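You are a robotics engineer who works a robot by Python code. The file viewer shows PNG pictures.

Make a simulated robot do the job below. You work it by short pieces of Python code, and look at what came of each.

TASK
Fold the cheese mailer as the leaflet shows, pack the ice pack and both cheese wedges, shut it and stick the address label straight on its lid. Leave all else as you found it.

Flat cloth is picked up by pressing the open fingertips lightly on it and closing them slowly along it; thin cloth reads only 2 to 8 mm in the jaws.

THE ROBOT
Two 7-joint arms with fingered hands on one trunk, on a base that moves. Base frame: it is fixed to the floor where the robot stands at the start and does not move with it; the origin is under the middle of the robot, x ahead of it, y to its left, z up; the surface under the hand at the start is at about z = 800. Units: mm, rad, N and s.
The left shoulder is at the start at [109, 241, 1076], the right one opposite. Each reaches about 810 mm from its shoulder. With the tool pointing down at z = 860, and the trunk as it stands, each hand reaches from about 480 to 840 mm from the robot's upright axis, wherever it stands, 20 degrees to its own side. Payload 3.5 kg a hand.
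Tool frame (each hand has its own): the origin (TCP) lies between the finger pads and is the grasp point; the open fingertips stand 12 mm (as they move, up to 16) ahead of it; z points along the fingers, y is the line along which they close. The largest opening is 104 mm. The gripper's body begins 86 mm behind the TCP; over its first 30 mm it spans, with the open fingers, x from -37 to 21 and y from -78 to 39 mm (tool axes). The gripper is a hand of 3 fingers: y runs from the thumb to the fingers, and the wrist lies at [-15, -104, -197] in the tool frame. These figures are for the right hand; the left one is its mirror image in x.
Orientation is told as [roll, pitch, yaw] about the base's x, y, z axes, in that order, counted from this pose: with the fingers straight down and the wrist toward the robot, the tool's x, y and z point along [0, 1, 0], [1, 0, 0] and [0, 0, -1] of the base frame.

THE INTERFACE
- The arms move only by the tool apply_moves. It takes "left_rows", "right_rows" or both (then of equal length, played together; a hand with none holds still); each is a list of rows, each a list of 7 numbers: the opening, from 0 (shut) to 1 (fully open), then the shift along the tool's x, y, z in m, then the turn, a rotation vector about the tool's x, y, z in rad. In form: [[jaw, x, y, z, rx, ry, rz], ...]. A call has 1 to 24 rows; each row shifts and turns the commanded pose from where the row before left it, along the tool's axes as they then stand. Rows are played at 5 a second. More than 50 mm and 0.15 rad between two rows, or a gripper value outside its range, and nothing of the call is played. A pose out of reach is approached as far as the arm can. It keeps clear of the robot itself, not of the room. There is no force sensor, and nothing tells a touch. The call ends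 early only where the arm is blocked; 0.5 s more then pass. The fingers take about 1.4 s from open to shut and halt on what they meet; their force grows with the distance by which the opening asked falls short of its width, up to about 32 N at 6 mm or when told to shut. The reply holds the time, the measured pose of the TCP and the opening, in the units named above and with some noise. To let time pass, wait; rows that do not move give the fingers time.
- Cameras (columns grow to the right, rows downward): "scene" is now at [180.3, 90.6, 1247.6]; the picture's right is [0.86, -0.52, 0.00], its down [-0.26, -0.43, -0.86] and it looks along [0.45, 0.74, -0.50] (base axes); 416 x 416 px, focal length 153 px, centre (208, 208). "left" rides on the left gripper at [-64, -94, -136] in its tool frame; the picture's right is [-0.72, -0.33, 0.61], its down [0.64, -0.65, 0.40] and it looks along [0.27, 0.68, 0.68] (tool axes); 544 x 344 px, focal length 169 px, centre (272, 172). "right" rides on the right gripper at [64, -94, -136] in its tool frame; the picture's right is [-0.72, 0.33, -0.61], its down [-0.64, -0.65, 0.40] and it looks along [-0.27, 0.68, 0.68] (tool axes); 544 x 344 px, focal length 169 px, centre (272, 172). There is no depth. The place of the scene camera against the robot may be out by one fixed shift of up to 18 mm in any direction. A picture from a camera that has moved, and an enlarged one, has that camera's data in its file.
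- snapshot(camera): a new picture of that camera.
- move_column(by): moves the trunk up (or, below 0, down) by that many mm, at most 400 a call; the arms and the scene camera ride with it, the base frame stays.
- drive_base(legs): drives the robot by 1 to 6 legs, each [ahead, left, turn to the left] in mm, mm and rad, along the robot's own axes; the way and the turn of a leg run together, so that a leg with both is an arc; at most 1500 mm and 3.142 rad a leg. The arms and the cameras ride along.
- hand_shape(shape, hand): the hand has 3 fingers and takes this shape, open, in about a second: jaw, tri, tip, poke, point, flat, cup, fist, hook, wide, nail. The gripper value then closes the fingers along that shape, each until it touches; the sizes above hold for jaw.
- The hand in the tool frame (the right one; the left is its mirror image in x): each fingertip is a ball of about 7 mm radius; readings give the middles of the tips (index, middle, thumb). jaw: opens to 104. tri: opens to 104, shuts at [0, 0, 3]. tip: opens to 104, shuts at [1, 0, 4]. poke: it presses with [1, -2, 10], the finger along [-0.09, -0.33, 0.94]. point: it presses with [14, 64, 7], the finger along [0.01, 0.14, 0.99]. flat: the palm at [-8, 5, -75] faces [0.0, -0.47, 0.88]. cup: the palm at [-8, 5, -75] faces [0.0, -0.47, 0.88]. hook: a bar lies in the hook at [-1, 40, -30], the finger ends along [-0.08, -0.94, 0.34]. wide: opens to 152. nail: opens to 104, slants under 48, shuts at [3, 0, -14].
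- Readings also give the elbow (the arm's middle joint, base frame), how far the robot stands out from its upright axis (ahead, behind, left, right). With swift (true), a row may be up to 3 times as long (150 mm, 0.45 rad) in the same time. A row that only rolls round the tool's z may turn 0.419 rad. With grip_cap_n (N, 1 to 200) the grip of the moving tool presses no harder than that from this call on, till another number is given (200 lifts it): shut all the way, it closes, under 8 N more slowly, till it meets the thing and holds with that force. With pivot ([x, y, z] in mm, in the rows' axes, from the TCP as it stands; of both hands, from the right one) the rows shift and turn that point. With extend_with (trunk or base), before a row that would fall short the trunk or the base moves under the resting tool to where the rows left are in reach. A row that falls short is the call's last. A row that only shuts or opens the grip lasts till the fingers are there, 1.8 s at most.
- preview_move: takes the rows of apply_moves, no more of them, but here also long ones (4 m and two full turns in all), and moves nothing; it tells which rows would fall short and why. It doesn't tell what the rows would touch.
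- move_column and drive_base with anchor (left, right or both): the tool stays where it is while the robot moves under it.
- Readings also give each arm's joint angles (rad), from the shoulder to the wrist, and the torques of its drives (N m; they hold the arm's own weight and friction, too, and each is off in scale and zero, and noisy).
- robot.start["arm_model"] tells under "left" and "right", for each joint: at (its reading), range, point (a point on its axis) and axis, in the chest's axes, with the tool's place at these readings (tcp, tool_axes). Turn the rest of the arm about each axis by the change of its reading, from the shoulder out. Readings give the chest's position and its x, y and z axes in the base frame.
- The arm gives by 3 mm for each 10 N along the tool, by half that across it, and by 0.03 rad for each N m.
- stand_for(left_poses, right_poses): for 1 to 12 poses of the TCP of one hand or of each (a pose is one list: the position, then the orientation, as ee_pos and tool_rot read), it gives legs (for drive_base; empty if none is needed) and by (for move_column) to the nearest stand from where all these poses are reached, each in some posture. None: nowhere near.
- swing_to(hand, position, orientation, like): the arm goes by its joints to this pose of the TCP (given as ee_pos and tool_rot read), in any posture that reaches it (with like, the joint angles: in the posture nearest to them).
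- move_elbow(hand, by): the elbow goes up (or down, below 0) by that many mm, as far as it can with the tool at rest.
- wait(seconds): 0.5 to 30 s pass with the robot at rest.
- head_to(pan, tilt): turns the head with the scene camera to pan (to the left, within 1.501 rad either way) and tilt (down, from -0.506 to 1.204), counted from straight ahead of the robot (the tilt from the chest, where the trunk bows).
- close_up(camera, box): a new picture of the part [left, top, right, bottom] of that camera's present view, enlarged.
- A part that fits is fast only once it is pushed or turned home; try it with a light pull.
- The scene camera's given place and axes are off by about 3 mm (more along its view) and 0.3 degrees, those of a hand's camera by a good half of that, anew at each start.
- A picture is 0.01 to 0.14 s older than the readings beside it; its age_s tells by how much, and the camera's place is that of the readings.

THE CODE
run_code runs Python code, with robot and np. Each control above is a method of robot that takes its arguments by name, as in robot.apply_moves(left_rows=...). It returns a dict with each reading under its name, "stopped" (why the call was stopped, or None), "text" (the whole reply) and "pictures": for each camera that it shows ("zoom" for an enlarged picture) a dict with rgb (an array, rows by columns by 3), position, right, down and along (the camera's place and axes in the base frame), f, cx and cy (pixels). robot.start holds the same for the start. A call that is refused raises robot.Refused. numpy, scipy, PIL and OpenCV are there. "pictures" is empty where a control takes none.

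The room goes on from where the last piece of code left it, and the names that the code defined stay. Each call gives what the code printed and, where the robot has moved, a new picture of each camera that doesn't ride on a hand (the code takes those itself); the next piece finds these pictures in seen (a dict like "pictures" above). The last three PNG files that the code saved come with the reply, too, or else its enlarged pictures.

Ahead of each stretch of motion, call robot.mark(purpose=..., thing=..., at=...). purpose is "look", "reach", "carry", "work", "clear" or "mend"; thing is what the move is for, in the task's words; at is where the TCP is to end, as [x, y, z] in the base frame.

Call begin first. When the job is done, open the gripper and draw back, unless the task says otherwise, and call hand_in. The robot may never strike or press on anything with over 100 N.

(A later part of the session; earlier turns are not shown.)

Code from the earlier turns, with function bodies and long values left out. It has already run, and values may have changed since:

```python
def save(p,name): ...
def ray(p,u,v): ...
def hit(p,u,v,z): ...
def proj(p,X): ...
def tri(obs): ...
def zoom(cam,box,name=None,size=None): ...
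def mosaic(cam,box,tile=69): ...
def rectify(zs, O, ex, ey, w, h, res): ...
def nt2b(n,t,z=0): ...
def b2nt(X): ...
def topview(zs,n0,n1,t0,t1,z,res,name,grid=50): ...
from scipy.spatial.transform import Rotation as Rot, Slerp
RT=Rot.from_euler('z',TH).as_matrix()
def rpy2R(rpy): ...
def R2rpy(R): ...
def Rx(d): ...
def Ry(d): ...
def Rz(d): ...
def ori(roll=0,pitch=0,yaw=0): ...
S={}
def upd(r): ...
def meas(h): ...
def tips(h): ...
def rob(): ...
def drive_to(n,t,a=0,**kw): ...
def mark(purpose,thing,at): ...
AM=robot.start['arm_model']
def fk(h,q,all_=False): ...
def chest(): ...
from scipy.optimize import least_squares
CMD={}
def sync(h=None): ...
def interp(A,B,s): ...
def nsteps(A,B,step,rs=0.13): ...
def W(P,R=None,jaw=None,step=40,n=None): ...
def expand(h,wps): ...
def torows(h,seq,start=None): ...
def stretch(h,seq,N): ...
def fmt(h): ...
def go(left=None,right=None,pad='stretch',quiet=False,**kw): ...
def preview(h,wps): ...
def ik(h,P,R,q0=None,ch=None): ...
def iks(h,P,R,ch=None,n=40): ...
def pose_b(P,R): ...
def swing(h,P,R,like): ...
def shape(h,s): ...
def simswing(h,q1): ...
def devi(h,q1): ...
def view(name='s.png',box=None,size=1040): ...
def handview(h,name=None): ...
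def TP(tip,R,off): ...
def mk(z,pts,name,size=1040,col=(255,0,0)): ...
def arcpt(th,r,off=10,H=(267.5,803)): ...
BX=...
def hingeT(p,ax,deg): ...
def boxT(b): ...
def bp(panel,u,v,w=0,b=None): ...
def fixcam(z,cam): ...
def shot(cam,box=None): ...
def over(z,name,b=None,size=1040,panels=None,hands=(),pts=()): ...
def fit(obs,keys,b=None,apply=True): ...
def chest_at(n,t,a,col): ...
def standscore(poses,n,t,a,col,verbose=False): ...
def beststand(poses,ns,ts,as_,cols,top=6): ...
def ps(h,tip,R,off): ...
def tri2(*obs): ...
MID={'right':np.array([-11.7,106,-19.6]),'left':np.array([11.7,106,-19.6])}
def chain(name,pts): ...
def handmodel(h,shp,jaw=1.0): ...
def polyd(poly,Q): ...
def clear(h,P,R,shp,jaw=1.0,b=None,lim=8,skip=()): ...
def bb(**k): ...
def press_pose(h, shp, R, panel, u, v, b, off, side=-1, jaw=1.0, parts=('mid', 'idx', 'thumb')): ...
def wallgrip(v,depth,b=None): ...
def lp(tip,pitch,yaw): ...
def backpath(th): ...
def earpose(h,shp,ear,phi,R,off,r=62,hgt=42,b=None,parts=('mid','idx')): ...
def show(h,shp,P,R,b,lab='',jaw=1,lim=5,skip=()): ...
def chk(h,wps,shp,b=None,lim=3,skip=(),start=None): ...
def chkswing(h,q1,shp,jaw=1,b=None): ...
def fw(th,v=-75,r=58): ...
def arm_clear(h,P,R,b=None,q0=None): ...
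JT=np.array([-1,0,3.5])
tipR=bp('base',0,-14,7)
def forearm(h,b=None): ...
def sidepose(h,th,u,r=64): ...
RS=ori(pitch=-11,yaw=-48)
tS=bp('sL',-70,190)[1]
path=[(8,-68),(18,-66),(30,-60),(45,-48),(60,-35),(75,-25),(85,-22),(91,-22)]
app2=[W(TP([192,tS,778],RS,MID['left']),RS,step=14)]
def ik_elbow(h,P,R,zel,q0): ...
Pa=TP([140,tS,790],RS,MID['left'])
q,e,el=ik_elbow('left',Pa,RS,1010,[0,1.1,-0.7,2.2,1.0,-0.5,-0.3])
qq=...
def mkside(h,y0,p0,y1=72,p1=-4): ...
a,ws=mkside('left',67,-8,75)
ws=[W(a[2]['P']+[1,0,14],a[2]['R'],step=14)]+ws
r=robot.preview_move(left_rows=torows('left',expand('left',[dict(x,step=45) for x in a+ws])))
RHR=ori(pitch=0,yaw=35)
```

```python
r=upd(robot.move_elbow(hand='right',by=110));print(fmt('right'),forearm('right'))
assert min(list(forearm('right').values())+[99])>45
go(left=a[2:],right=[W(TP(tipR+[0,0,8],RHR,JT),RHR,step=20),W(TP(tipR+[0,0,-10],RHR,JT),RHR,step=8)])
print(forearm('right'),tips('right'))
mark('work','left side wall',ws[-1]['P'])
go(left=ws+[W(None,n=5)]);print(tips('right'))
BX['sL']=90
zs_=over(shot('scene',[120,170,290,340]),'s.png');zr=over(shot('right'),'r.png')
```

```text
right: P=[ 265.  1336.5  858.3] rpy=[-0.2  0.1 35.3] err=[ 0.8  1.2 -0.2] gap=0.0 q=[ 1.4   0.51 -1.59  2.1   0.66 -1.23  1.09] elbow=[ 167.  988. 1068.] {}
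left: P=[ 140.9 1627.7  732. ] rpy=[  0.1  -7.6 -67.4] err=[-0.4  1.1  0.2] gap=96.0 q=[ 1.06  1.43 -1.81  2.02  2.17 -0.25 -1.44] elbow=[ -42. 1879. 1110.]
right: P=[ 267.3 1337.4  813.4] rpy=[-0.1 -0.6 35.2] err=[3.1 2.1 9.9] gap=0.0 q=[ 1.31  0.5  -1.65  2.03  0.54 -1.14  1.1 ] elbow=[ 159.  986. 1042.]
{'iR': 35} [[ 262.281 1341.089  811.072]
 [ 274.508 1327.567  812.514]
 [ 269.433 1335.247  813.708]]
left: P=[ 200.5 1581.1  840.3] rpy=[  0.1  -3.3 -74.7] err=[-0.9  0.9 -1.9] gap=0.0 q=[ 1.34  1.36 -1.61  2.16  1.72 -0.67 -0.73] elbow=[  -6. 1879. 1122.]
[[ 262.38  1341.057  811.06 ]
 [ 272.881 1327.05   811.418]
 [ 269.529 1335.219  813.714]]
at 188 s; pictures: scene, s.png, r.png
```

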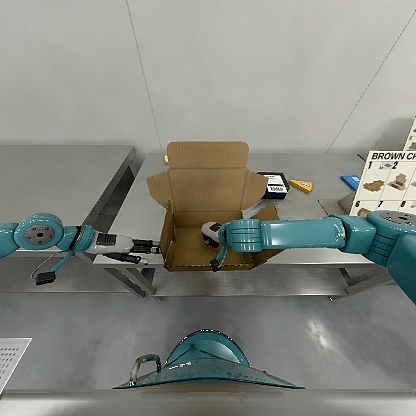

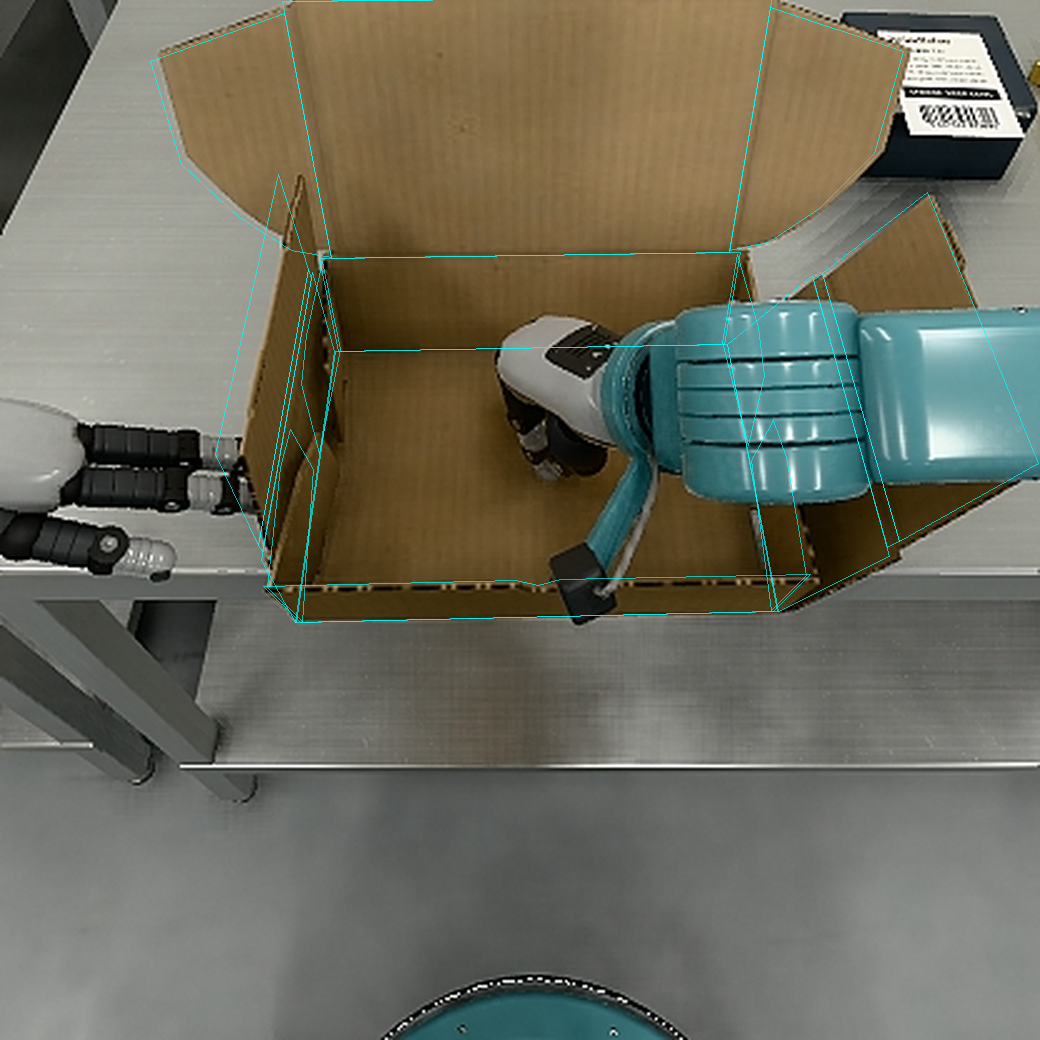

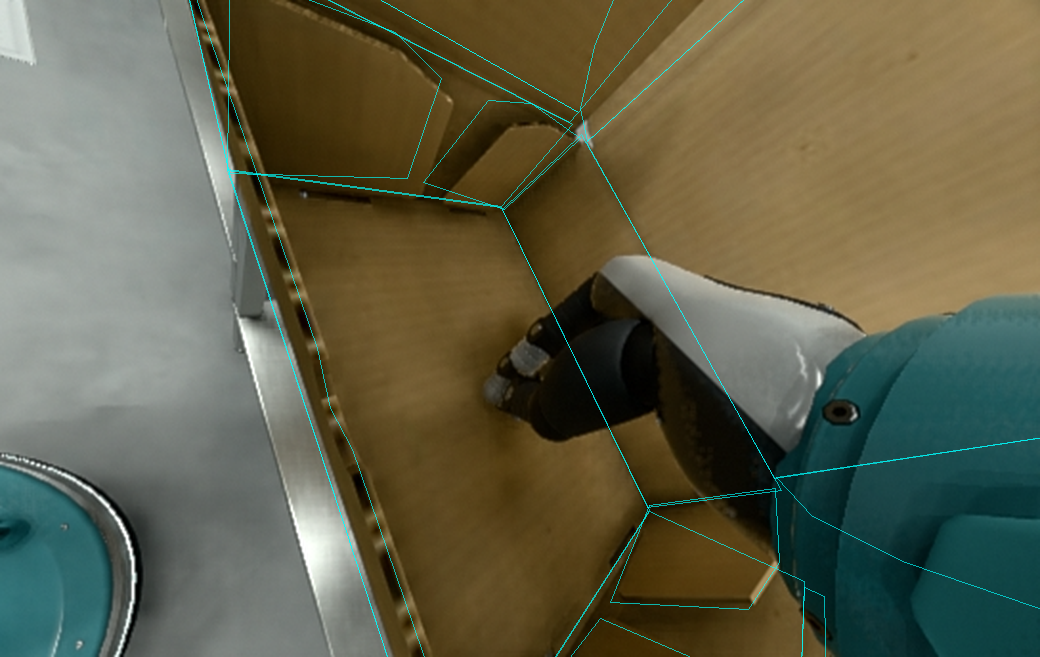

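```python
def rollpose(h,fin,thm=None,psi=None,d=None,u=-2,b=None):
    s=1 if h=='left' else -1;b=b or BX;fin=np.array(fin,float)
    if thm is None: thm=fin-d*np.array([np.cos(np.radians(psi)),np.sin(np.radians(psi))])
    thm=np.array(thm,float);e=fin-thm;d=np.linalg.norm(e);psi=np.degrees(np.arctan2(e[1],e[0]))
    j=np.clip((d-15)/104,0,1);R=ori(pitch=-psi,yaw=-90*s+b['yaw']);m=(fin+thm)/2
    M=bp('base',u,s*(125.5-m[0]),m[1],b)
    return W(M-R@np.array([0,-0.5,3.5+3.5*4*j*(1-j)*0.8]),R,jaw=float(j),step=12)
def finpt(beta,r,off=12.5):
    a=np.radians(beta);return np.array([3.3,80])+r*np.array([np.sin(a),np.cos(a)])+off*np.array([-np.cos(a),np.sin(a)])
ROLL=[(45,50,76),(60,52,66),(75,54,58),(90,55,52),(105,55,48),(120,55,45),(135,56,41),(150,57,35),(165,58,28),(178,58,24)]
def rollpath(h):
    pre=[rollpose(h,(-92,112),psi=42,d=58),rollpose(h,(-70,121),psi=44,d=58),rollpose(h,(-42,128),psi=47,d=58),rollpose(h,(-15,131),psi=50,d=58),rollpose(h,(8,130),psi=51,d=60)]
    return pre,[rollpose(h,finpt(be,r),(-10,ht)) for be,r,ht in ROLL]
pre,rl=rollpath('left')
for w,(al,be) in zip(pre,[(61,0),(64,3),(72,10),(78,20),(83,30)]): show('left','jaw',w['P'],w['R'],bb(sL=al,kL=be/2,iL=be/2),lab=(al,be,round(w['jaw'],2)),jaw=w['jaw'])
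for w,(be,r,ht) in zip(rl,ROLL): show('left','jaw',w['P'],w['R'],bb(sL=90,kL=be/2,iL=be/2),lab=(be,round(w['jaw'],2)),jaw=w['jaw'])
mark('clear','left side wall',[225,1665,865])
P_,R_=CMD['left']
go(left=[W(P_+[0,25,-2],step=12),W(P_+[10,60,0],step=20),W([228,1668,862],ori(pitch=-15,yaw=-82),step=25)])
shape('left','jaw')
BX.update(sL=61,kL=1,iL=1)
zs_=over(shot('scene',[100,160,290,350]),'s.png');zr=over(shot('right'),'r.png')
preview('left',pre+rl)
```

```text
(61, 0, 0.41) [ 257. 1591.  901.] ik0 [ 0.4  0.8 -0.2  1.5  2.2 -1.5 -1.5] 
(64, 3, 0.41) [ 258. 1569.  909.] ik0 [ 0.4  0.8 -0.2  1.6  2.2 -1.4 -1.4] mid/iL:3 idx/iL:3
(72, 10, 0.41) [ 258. 1540.  914.] ik0 [ 0.4  0.7 -0.2  1.6  2.2 -1.4 -1.4] mid/iL:1 idx/iL:1
(78, 20, 0.41) [ 259. 1512.  916.] ik0 [ 0.4  0.7 -0.2  1.6  2.2 -1.4 -1.4] mid/iL:-4 idx/iL:-4
(83, 30, 0.43) [ 260. 1489.  914.] ik0 [ 0.4  0.6 -0.2  1.7  2.2 -1.3 -1.4] mid/iL:-6 idx/iL:-6
(45, 0.46) [ 260. 1469.  907.] ik0 [ 0.4  0.6 -0.3  1.7  2.1 -1.3 -1.4] thumb/sL:2 thumb/kL:2 mid/iL:-0 idx/iL:-0
(60, 0.56) [ 260. 1462.  899.] ik0 [ 0.5  0.7 -0.4  1.7  2.1 -1.2 -1.3] thumb/sL:2 mid/iL:-1 idx/iL:-1
(75, 0.61) [ 260. 1456.  890.] ik0 [ 0.6  0.8 -0.6  1.8  2.1 -1.1 -1.3] thumb/sL:1 mid/iL:-1 idx/iL:-1
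(90, 0.62) [ 260. 1452.  881.] ik0 [ 0.8  0.9 -0.8  1.8  2.  -1.  -1.2] thumb/eFL:5 thumb/sL:1 mid/iL:-1 idx/iL:-1
(105, 0.58) [ 260. 1451.  872.] ik0 [ 1.   0.9 -1.   1.8  2.  -0.9 -1.1] thumb/eFL:4 thumb/sL:1 mid/iL:-1 idx/iL:-1
(120, 0.53) [ 260. 1452.  863.] ik0 [ 1.2  0.9 -1.3  1.9  1.9 -0.8 -0.9] thumb/eFL:4 thumb/sL:0 mid/iL:-1 idx/iL:-1
(135, 0.45) [ 260. 1453.  854.] ik0 [ 1.3  0.9 -1.4  1.9  1.7 -0.9 -0.8] thumb/eFL:3 thumb/sL:-0 mid/iL:-1 idx/iL:-1
(150, 0.36) [ 260. 1457.  845.] ik0 [ 1.3  0.8 -1.4  1.9  1.6 -0.9 -0.7] thumb/eFL:2 thumb/sL:-0 mid/iL:-1 idx/iL:-1
(165, 0.24) [ 260. 1463.  836.] ik0 [ 1.3  0.8 -1.5  1.9  1.6 -0.9 -0.6] thumb/eFL:2 thumb/sL:-1 mid/iL:-1 idx/iL:-1
(178, 0.12) [ 260. 1469.  831.] ik0 [ 1.3  0.8 -1.5  1.9  1.6 -0.9 -0.6] thumb/eFL:1 thumb/sL:-1 mid/iL:-2 idx/iL:-2
left: P=[ 226.7 1669.2  861.7] rpy=[ -0.  -14.4 -82.1] err=[-1.3  1.2 -0.3] gap=0.0 q=[ 1.27  1.43 -1.49  1.76  2.42 -0.96 -1.58] elbow=[ -29. 1883. 1131.]
left jaw [[-5.9, 60.0, 1.8], [11.7, 61.5, 2.5], [-12.2, -50.9, 3.4]] 98.3 None
left every row is in reach
left fingertips at the last pose, as now bent (base frame): [[-159.0, 1423.0, 823.0], [-142.0, 1427.0, 820.0], [-198.0, 1527.0, 828.0]]
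at 191 s; pictures: scene, s.png, r.png
```

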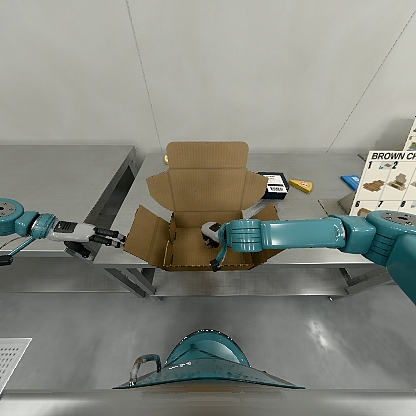

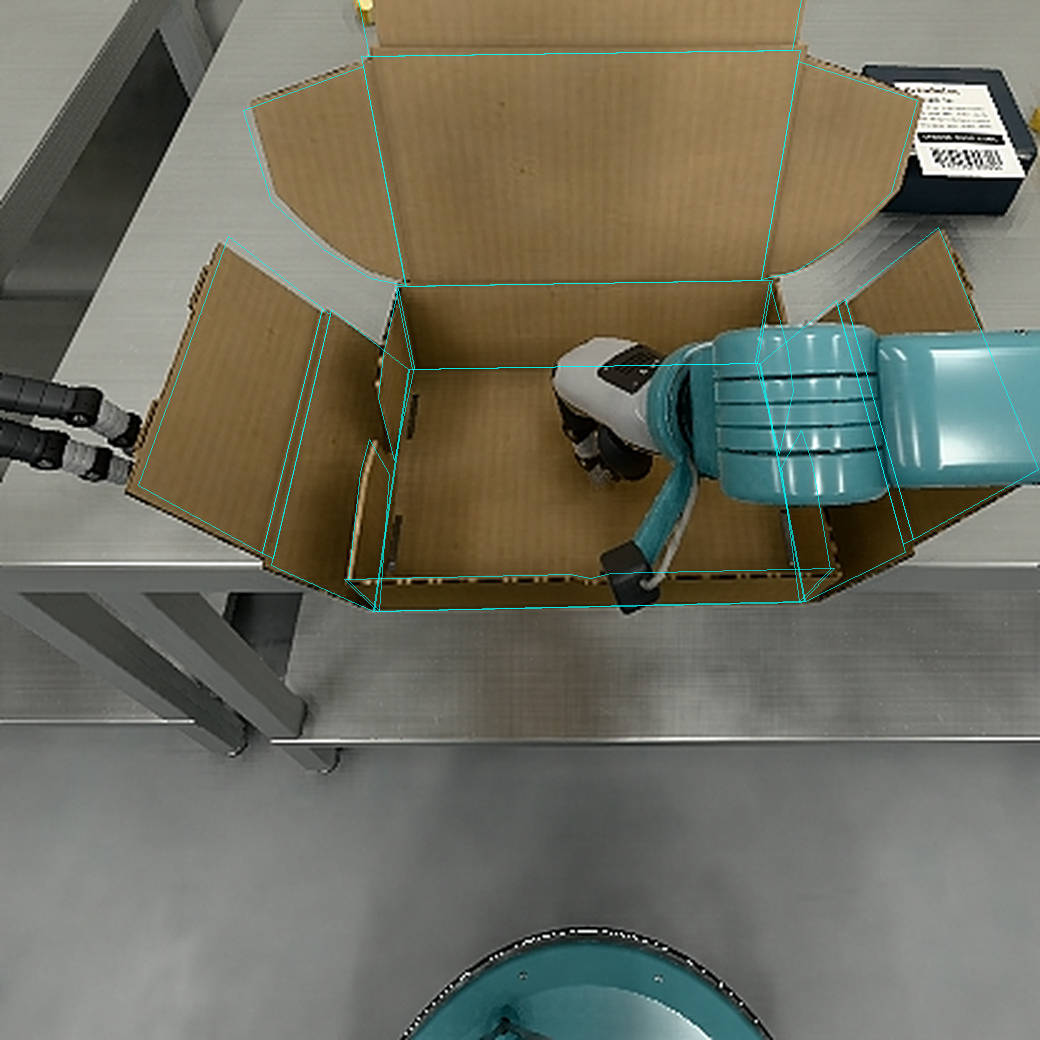

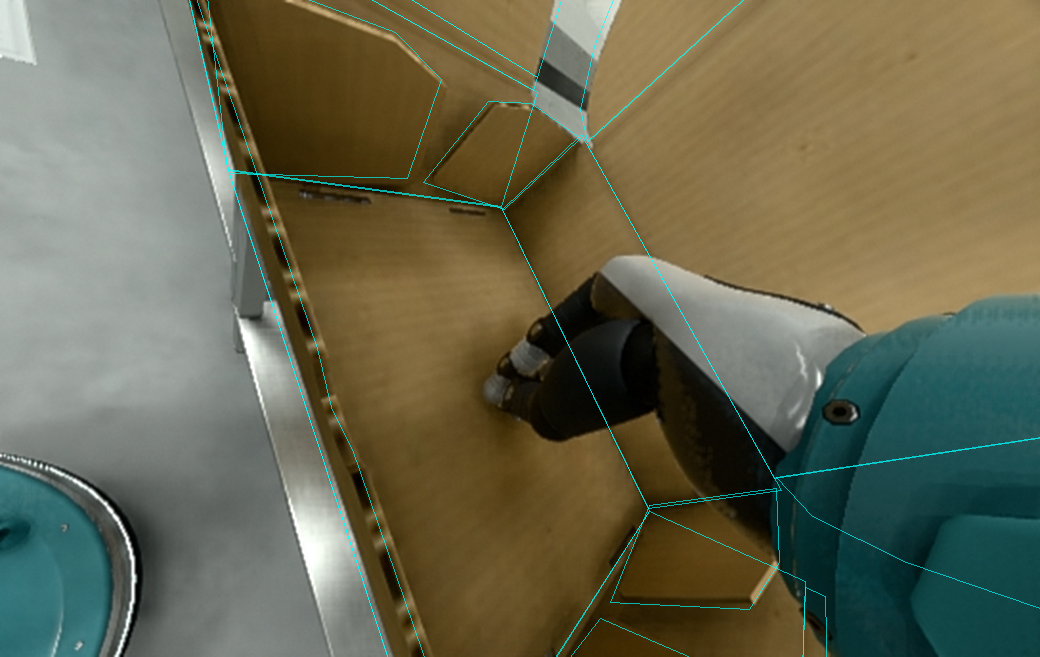

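```python
BX.update(sL=59)
a0=dict(pre[0],P=pre[0]['P']+[0,16,-3],step=16)
chk('left',[a0],'jaw')
mark('work','left inner side panel',rl[-1]['P'])
go(left=[a0]+[dict(w,step=15) for w in pre]+rl[:3])
print(tips('left'),S['left_fingertips'],tips('right')[0])
BX.update(sL=90,kL=37,iL=38)
zs_=over(shot('scene',[130,190,240,300]),'s.png',hands=['left']);zr=over(shot('right'),'r.png');zl=over(shot('left'),'l.png')
```

```text
chk left {}
left: P=[ 261.  1456.5  887.1] rpy=[  0.1 -37.5 -89.2] err=[ 0.7  0.3 -3.1] gap=64.9 q=[ 0.82  0.93 -0.94  1.77  2.31 -0.88 -1.42] elbow=[  41. 1813. 1008.]
[[ 255.588 1422.877  908.124]
 [ 273.133 1419.927  911.006]
 [ 260.847 1486.411  860.385]] [[-5.9, 39.4, 3.7], [11.6, 43.7, 3.4], [0.3, -40.0, 3.0]] [ 262.38  1341.057  810.96 ]
at 197 s; pictures: scene, s.png, r.png, l.png
```

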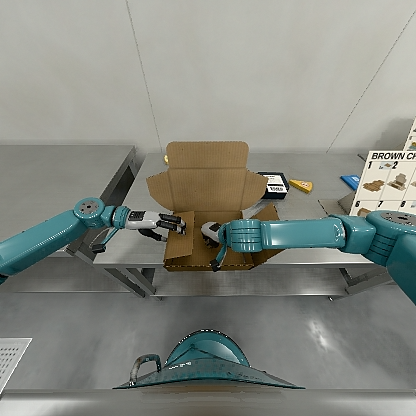

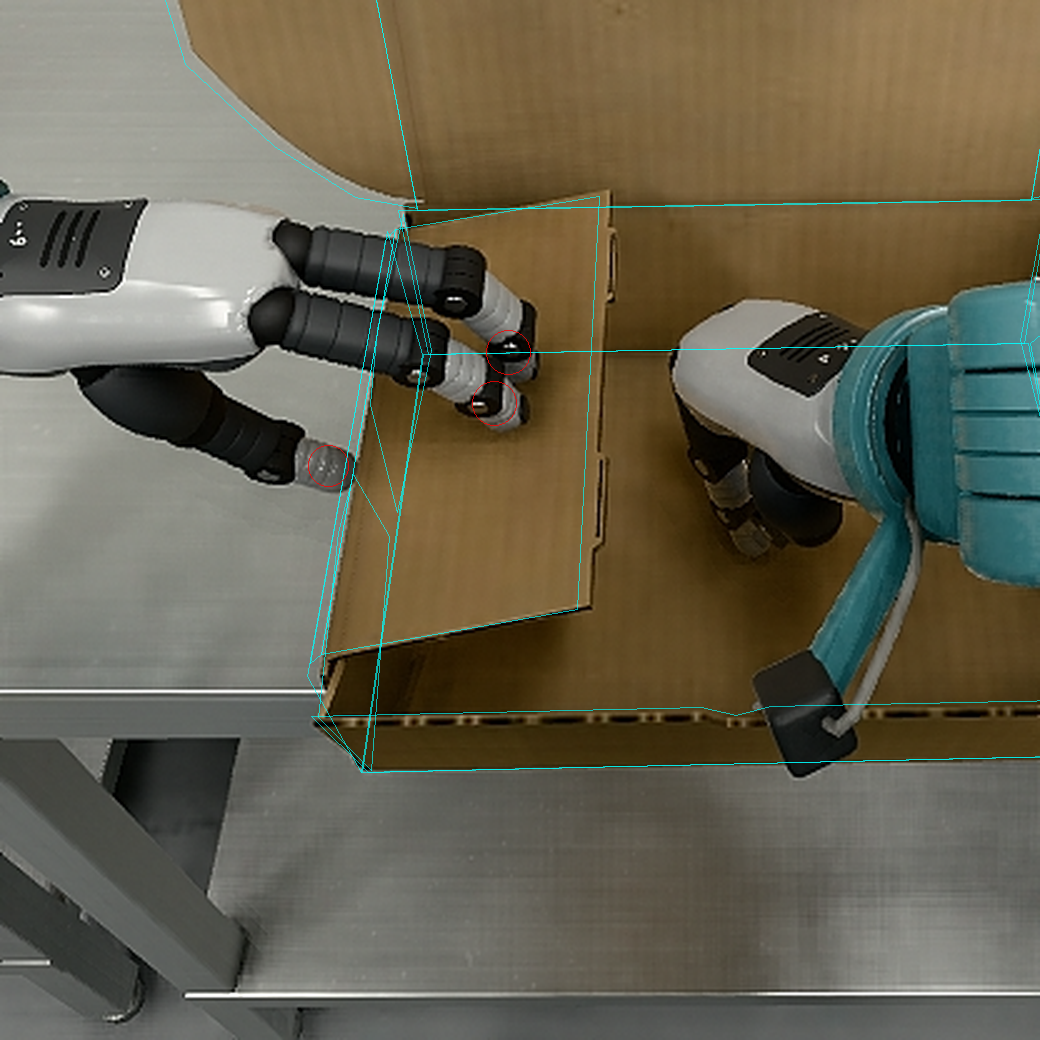

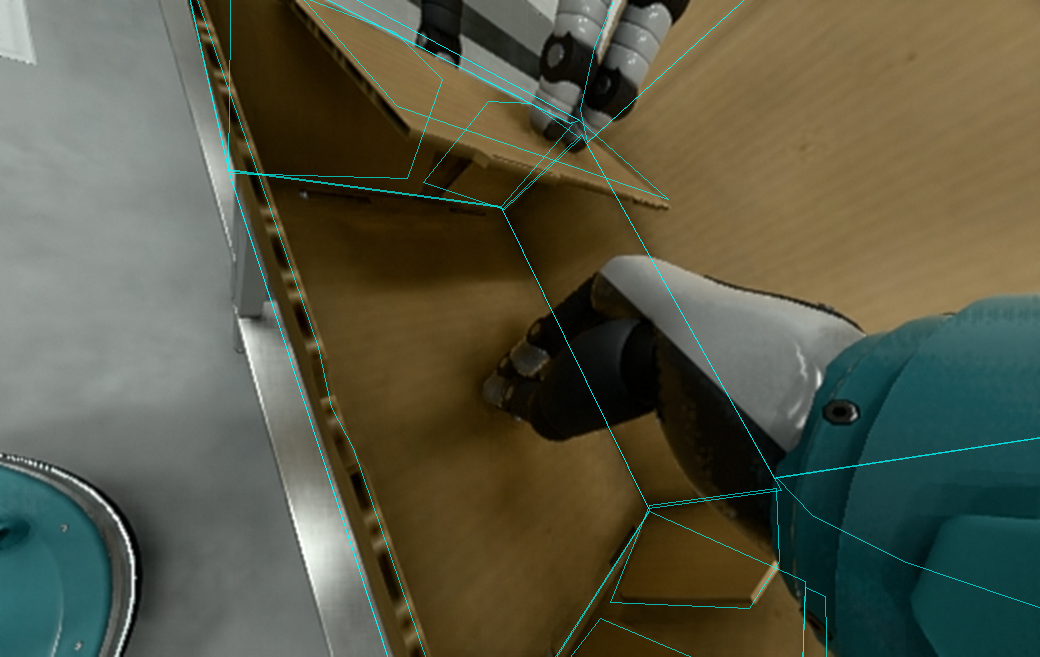

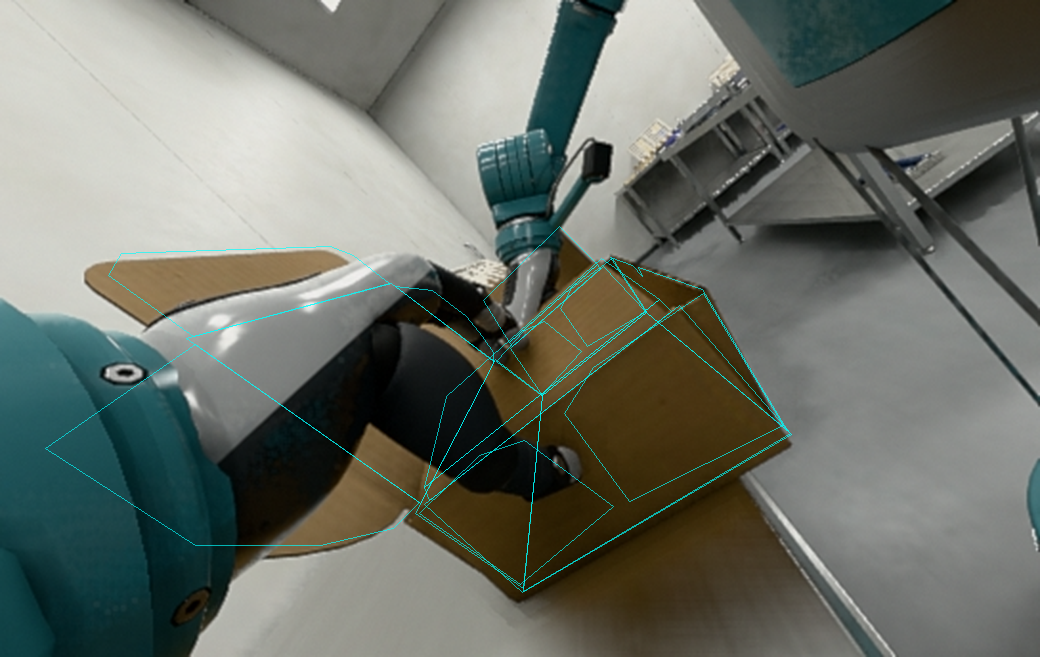

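```python
z0=over(shot('right',[130,40,290,141]),'z0.png',panels=[])
go(left=[dict(rollpose('left',finpt(80,54)+[-8,0],(-12,56)),step=4)])
print(tips('left'))
BX.update(sL=89,kL=40,iL=41)
z1=over(shot('right',[130,40,290,141]),'z1.png',panels=['base','sL','eFL','eBL']);zs_=over(shot('scene',[130,190,240,300]),'s.png',hands=['left'])
```

```text
left: P=[ 260.3 1460.6  884.5] rpy=[  0.1 -37.5 -89. ] err=[ 0.2  0.4 -2.6] gap=56.3 q=[ 0.81  0.93 -0.93  1.76  2.32 -0.89 -1.43] elbow=[  39. 1818. 1012.]
[[ 254.476 1429.486  902.997]
 [ 271.555 1430.781  903.654]
 [ 259.286 1488.329  859.487]]
at 198 s; pictures: scene, z0.png, z1.png, s.png
```

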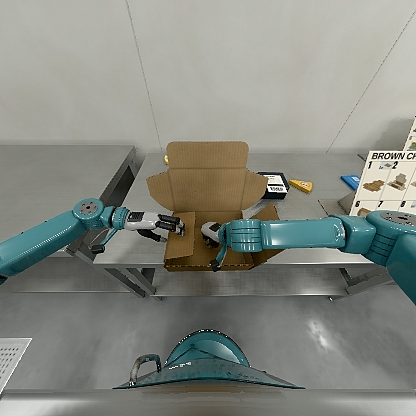

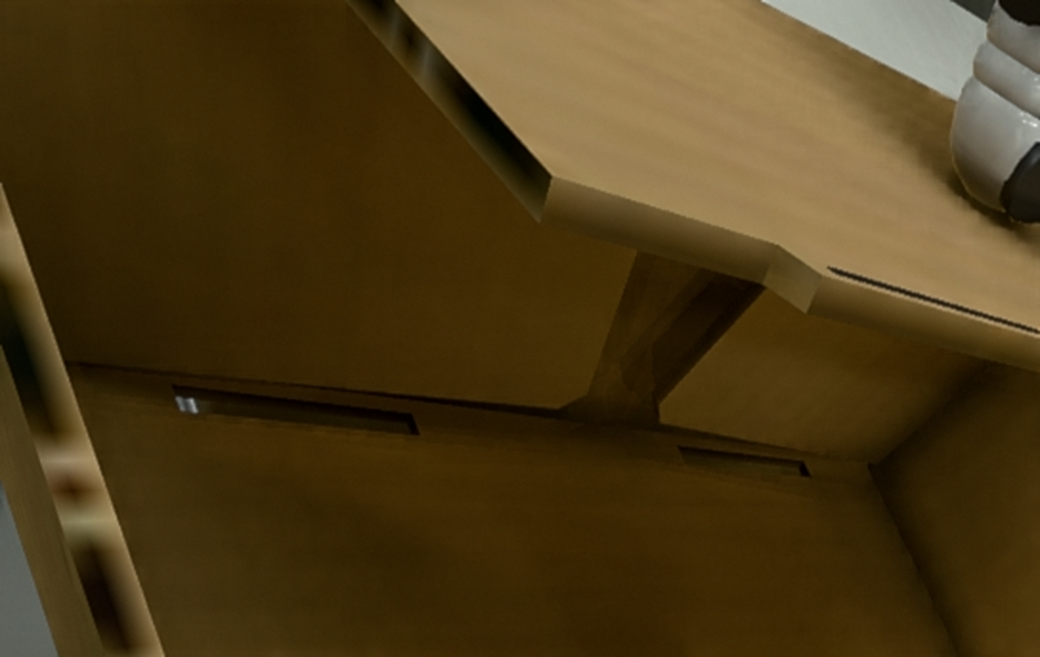

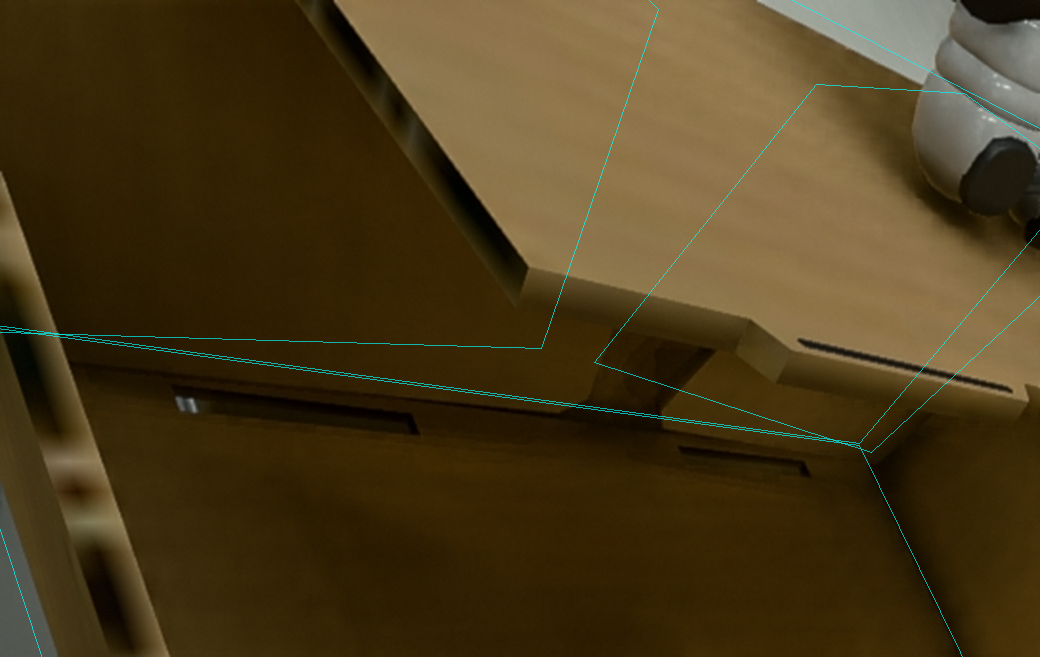

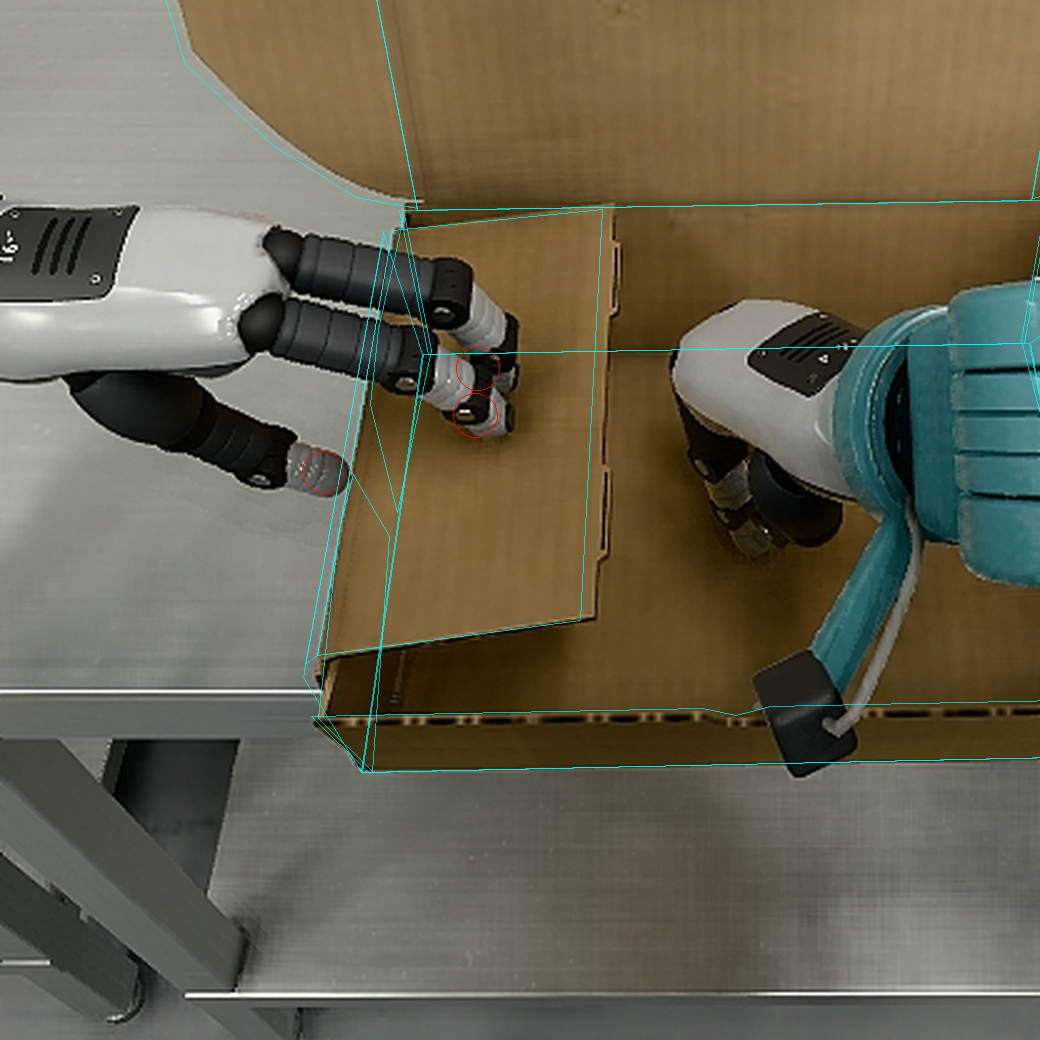

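```python
def hitz(z,u,v,zz): return RT.T@hit(z,u/z['k'],v/z['k'],zz)
def tobox(X,b=None): T=boxT(b or BX)['base'];return ((np.array(X)-T[:3,3])@T[:3,:3]).round(1)
for nm,(u,v) in dict(slotF_a=(174,386),slotF_b=(414,413),slotF_c=(418,435),slotB_a=(679,447),slotB_b=(804,462),slotB_c=(810,476),wallfoot=(600,419),wallfoot2=(70,362),corner=(870,465),earB=(662,425)).items():
    print(nm,tobox(hitz(z1,u,v,803)))
fit([(z1,'eFL',(-86,202),(580,400)),(z1,'eBL',(86,202),(658,405))],['eFL','eBL'],apply=False)
z2=shot('right',[160,70,260,133]);im=z2['rgb'].astype(float);im=(255*np.clip(im/110,0,1)**0.8).astype(np.uint8);z2['rgb']=im;over(z2,'z2.png',panels=[])
z3=shot('scene',[150,225,219,294]);z3['rgb']=(255*np.clip(z3['rgb']/170,0,1)**0.7).astype(np.uint8);over(z3,'z3.png',panels=[])
```

```text
slotF_a [-58.8 118.9  -0. ]
slotF_b [-24.3 119.1  -0. ]
slotF_c [-25.2 114.6  -0. ]
slotB_a [ 28.7 118.3  -0. ]
slotB_b [ 62.4 118.1  -0. ]
slotB_c [ 62.2 114.4  -0. ]
wallfoot [ 12.5 122.9  -0. ]
wallfoot2 [-70.5 120.9  -0. ]
corner [ 84.2 119.5  -0. ]
earB [ 26.9 123.4  -0. ]
{'eFL': 96.3, 'eBL': 98.4} resid mm [-2.7  0.9 -5.8  3.3]
at 198 s; pictures: z2.png, z3.png
```

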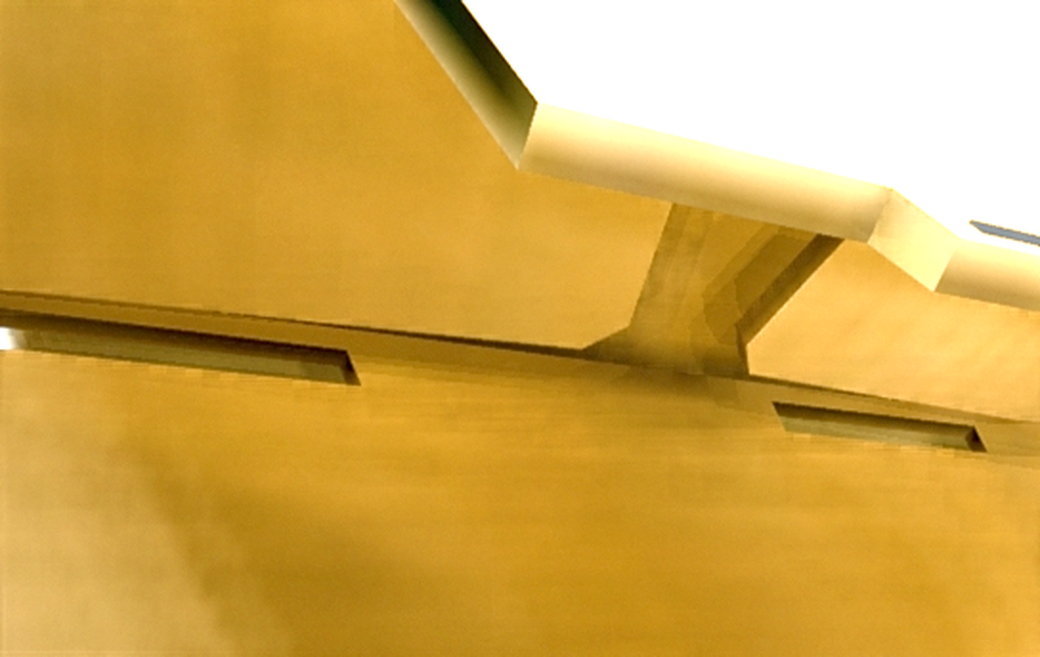

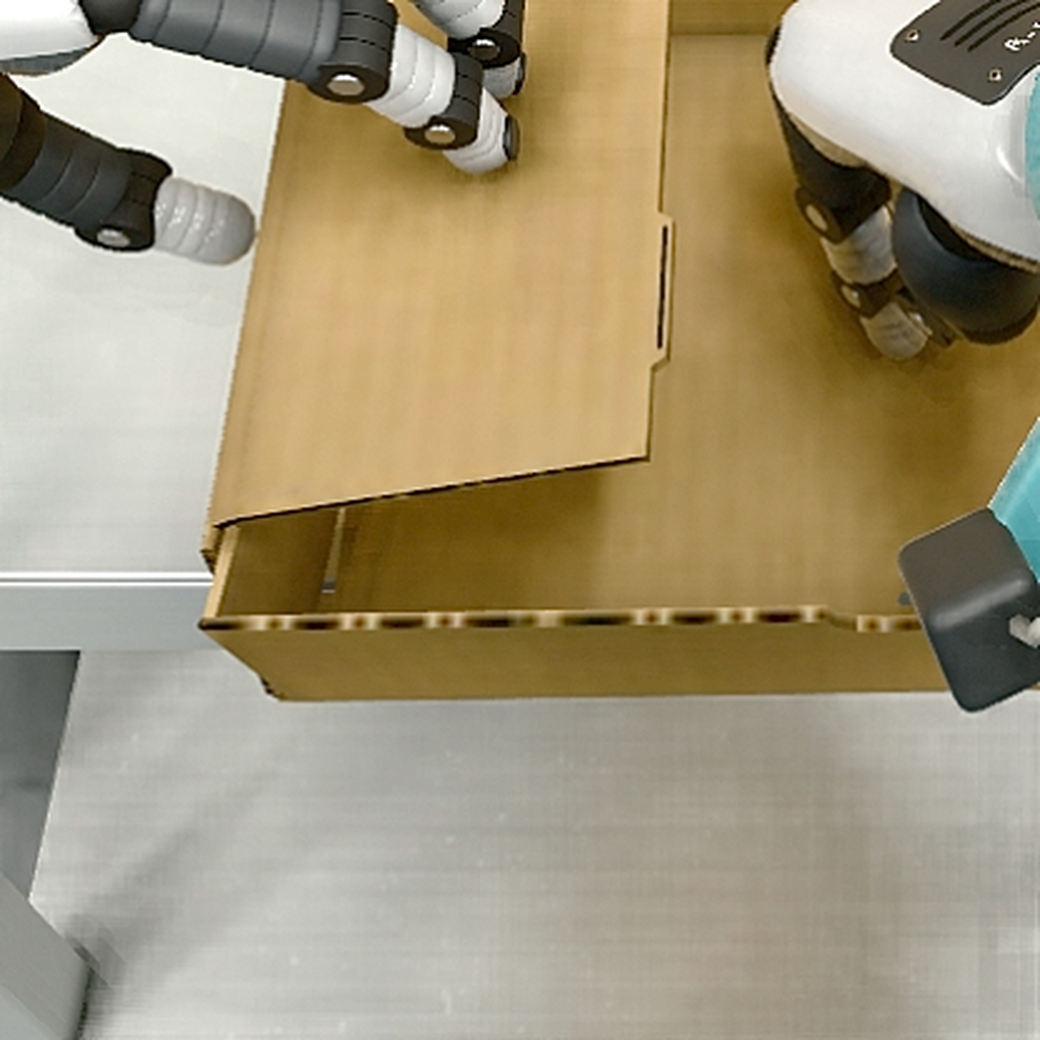

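```python
def finpt(beta,r,off=12.5):
    a=np.radians(beta);return np.array([4.5,80])+r*np.array([np.sin(a),np.cos(a)])+off*np.array([-np.cos(a),np.sin(a)])
go(left=[dict(rollpose('left',finpt(be,r),(-10.5,ht)),step=7) for be,r,ht in[(90,48,53),(105,49,49),(120,51,45),(135,53,41)]])
print(tips('left'),S['left_fingertips'],tips('right')[0])
BX.update(sL=89,kL=67,iL=68)
zr=over(shot('right',[110,0,330,139]),'z1.png',panels=['base','iL']);zs_=over(shot('scene',[130,190,240,300]),'s.png',hands=['left'])
```

```text
left: P=[ 260.3 1453.   858.5] rpy=[  0.4  -9.9 -89. ] err=[-0.  -1.3  3. ] gap=48.7 q=[ 1.16  0.88 -1.25  1.89  1.73 -0.9  -0.79] elbow=[  93. 1800. 1050.]
[[ 255.045 1422.164  860.083]
 [ 272.097 1419.416  860.635]
 [ 260.26  1482.685  850.889]] [[-5.8, 30.6, 3.7], [11.2, 33.7, 3.8], [0.5, -30.5, 2.4]] [ 262.285 1341.078  810.947]
at 200 s; pictures: scene, z1.png, s.png
```

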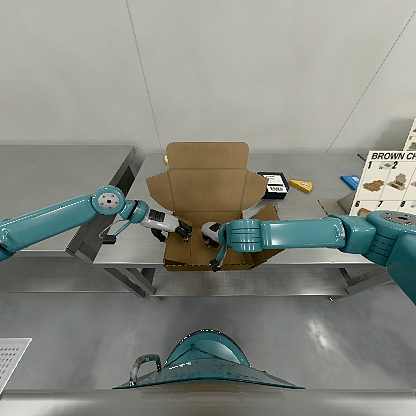

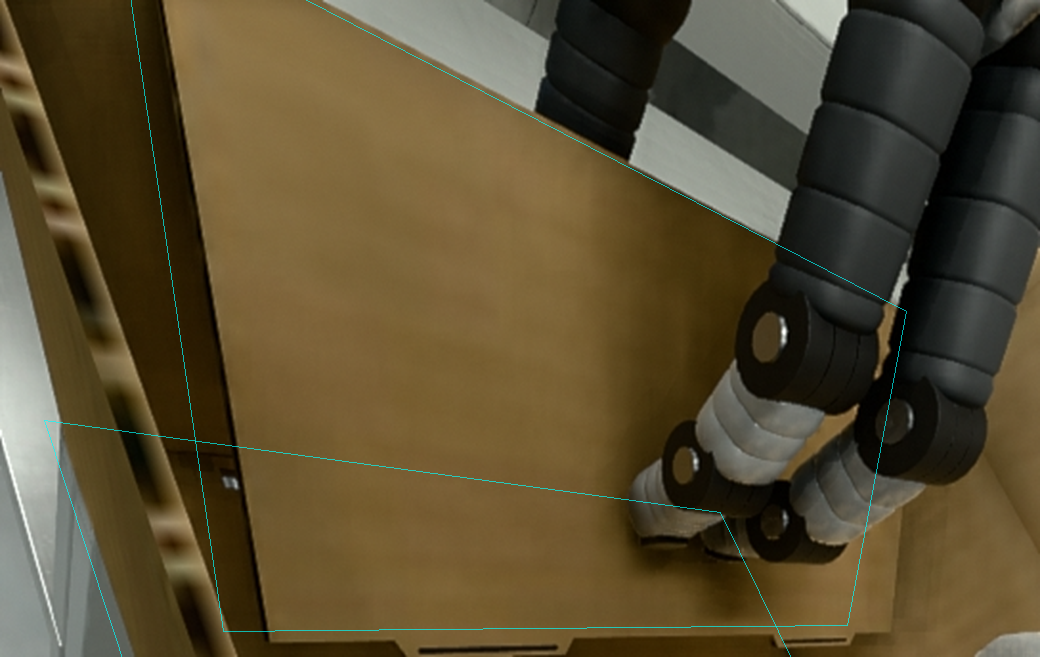

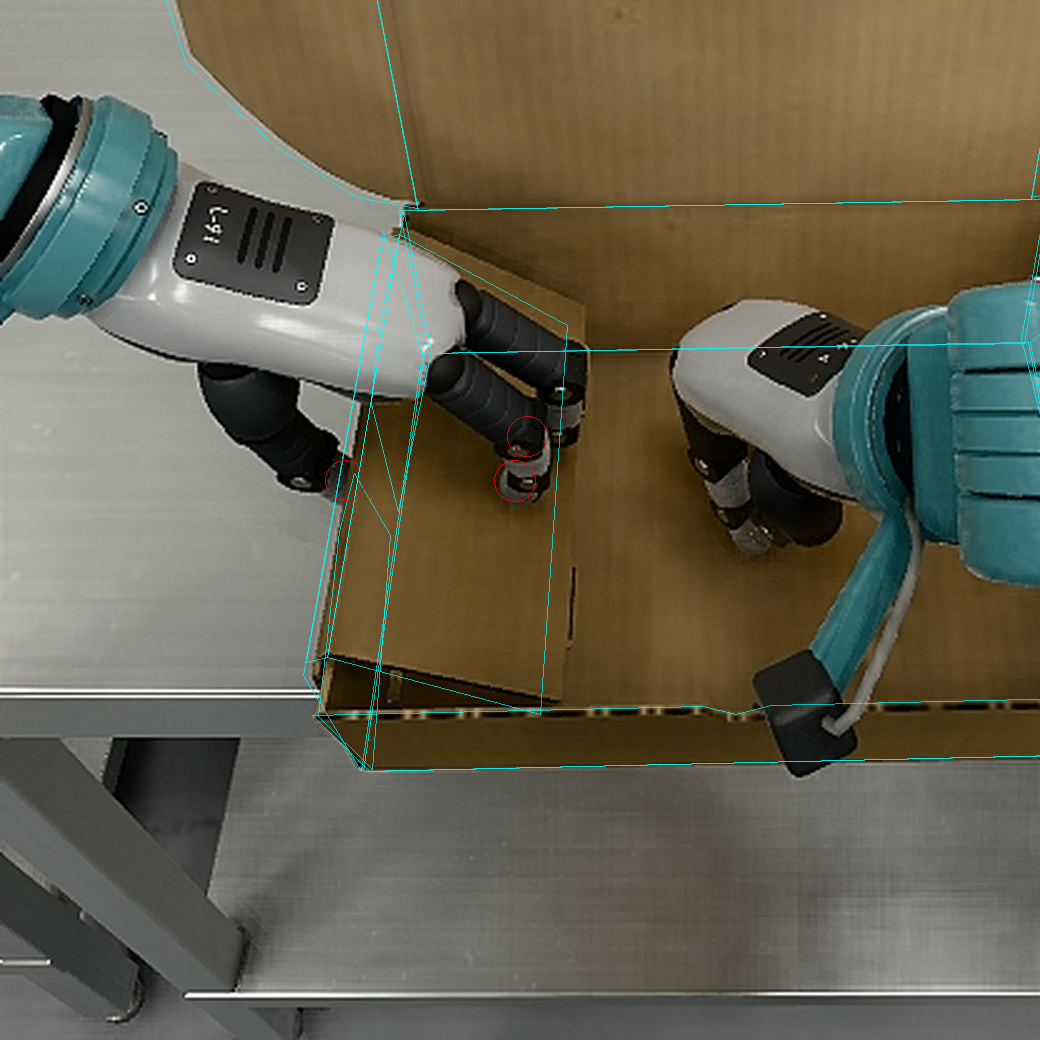

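```python
wl=[dict(rollpose('left',finpt(be,r),(tw,ht)),step=6) for be,r,ht,tw in[(148,56,35,-9.5),(162,58,29,-8.5),(174,60,24,-8)]]
fin=rollpose('left',(16.5,20),(-7.5,21));fin['jaw']=0.0;fin['n']=3
go(left=wl);print(tips('left'),S['left_fingertips'])
BX.update(sL=90,kL=85,iL=86)
z0=over(shot('right',[110,20,290,134]),'z0.png',panels=[])
go(left=[fin,W(None,jaw=0,n=3)]);print(tips('left'),S['left_fingertips'],tips('right')[0])
BX.update(sL=90,kL=90,iL=90)
zr=over(shot('right',[110,20,290,134]),'z1.png',panels=[]);zs_=over(shot('scene',[130,190,240,300]),'s.png',hands=['left'])
```

```text
left: P=[ 261.6 1453.9  849.6] rpy=[  0.9   0.9 -89. ] err=[  1.5 -11.5  18.9] gap=54.6 q=[ 1.25  0.8  -1.33  1.9   1.55 -1.02 -0.6 ] elbow=[ 118. 1785. 1058.]
[[ 256.484 1416.574  845.717]
 [ 273.212 1414.864  846.135]
 [ 259.864 1484.116  848.066]] [[-5.8, 37.3, 3.2], [10.9, 39.3, 3.0], [-1.2, -30.2, 2.0]]
left: P=[ 261.9 1454.7  848.2] rpy=[  1.1  -1.3 -89.1] err=[  1.9 -14.1  20.3] gap=55.3 q=[ 1.23  0.82 -1.31  1.89  1.58 -0.98 -0.65] elbow=[ 105. 1789. 1057.]
[[ 256.965 1415.222  846.559]
 [ 273.783 1413.8    847.116]
 [ 259.982 1482.586  846.156]] [[-5.6, 39.3, 2.4], [11.2, 41.0, 2.2], [-1.5, -28.0, 1.4]] [ 262.89  1341.52   811.279]
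at 203 s; pictures: scene, z0.png, z1.png, s.png
```

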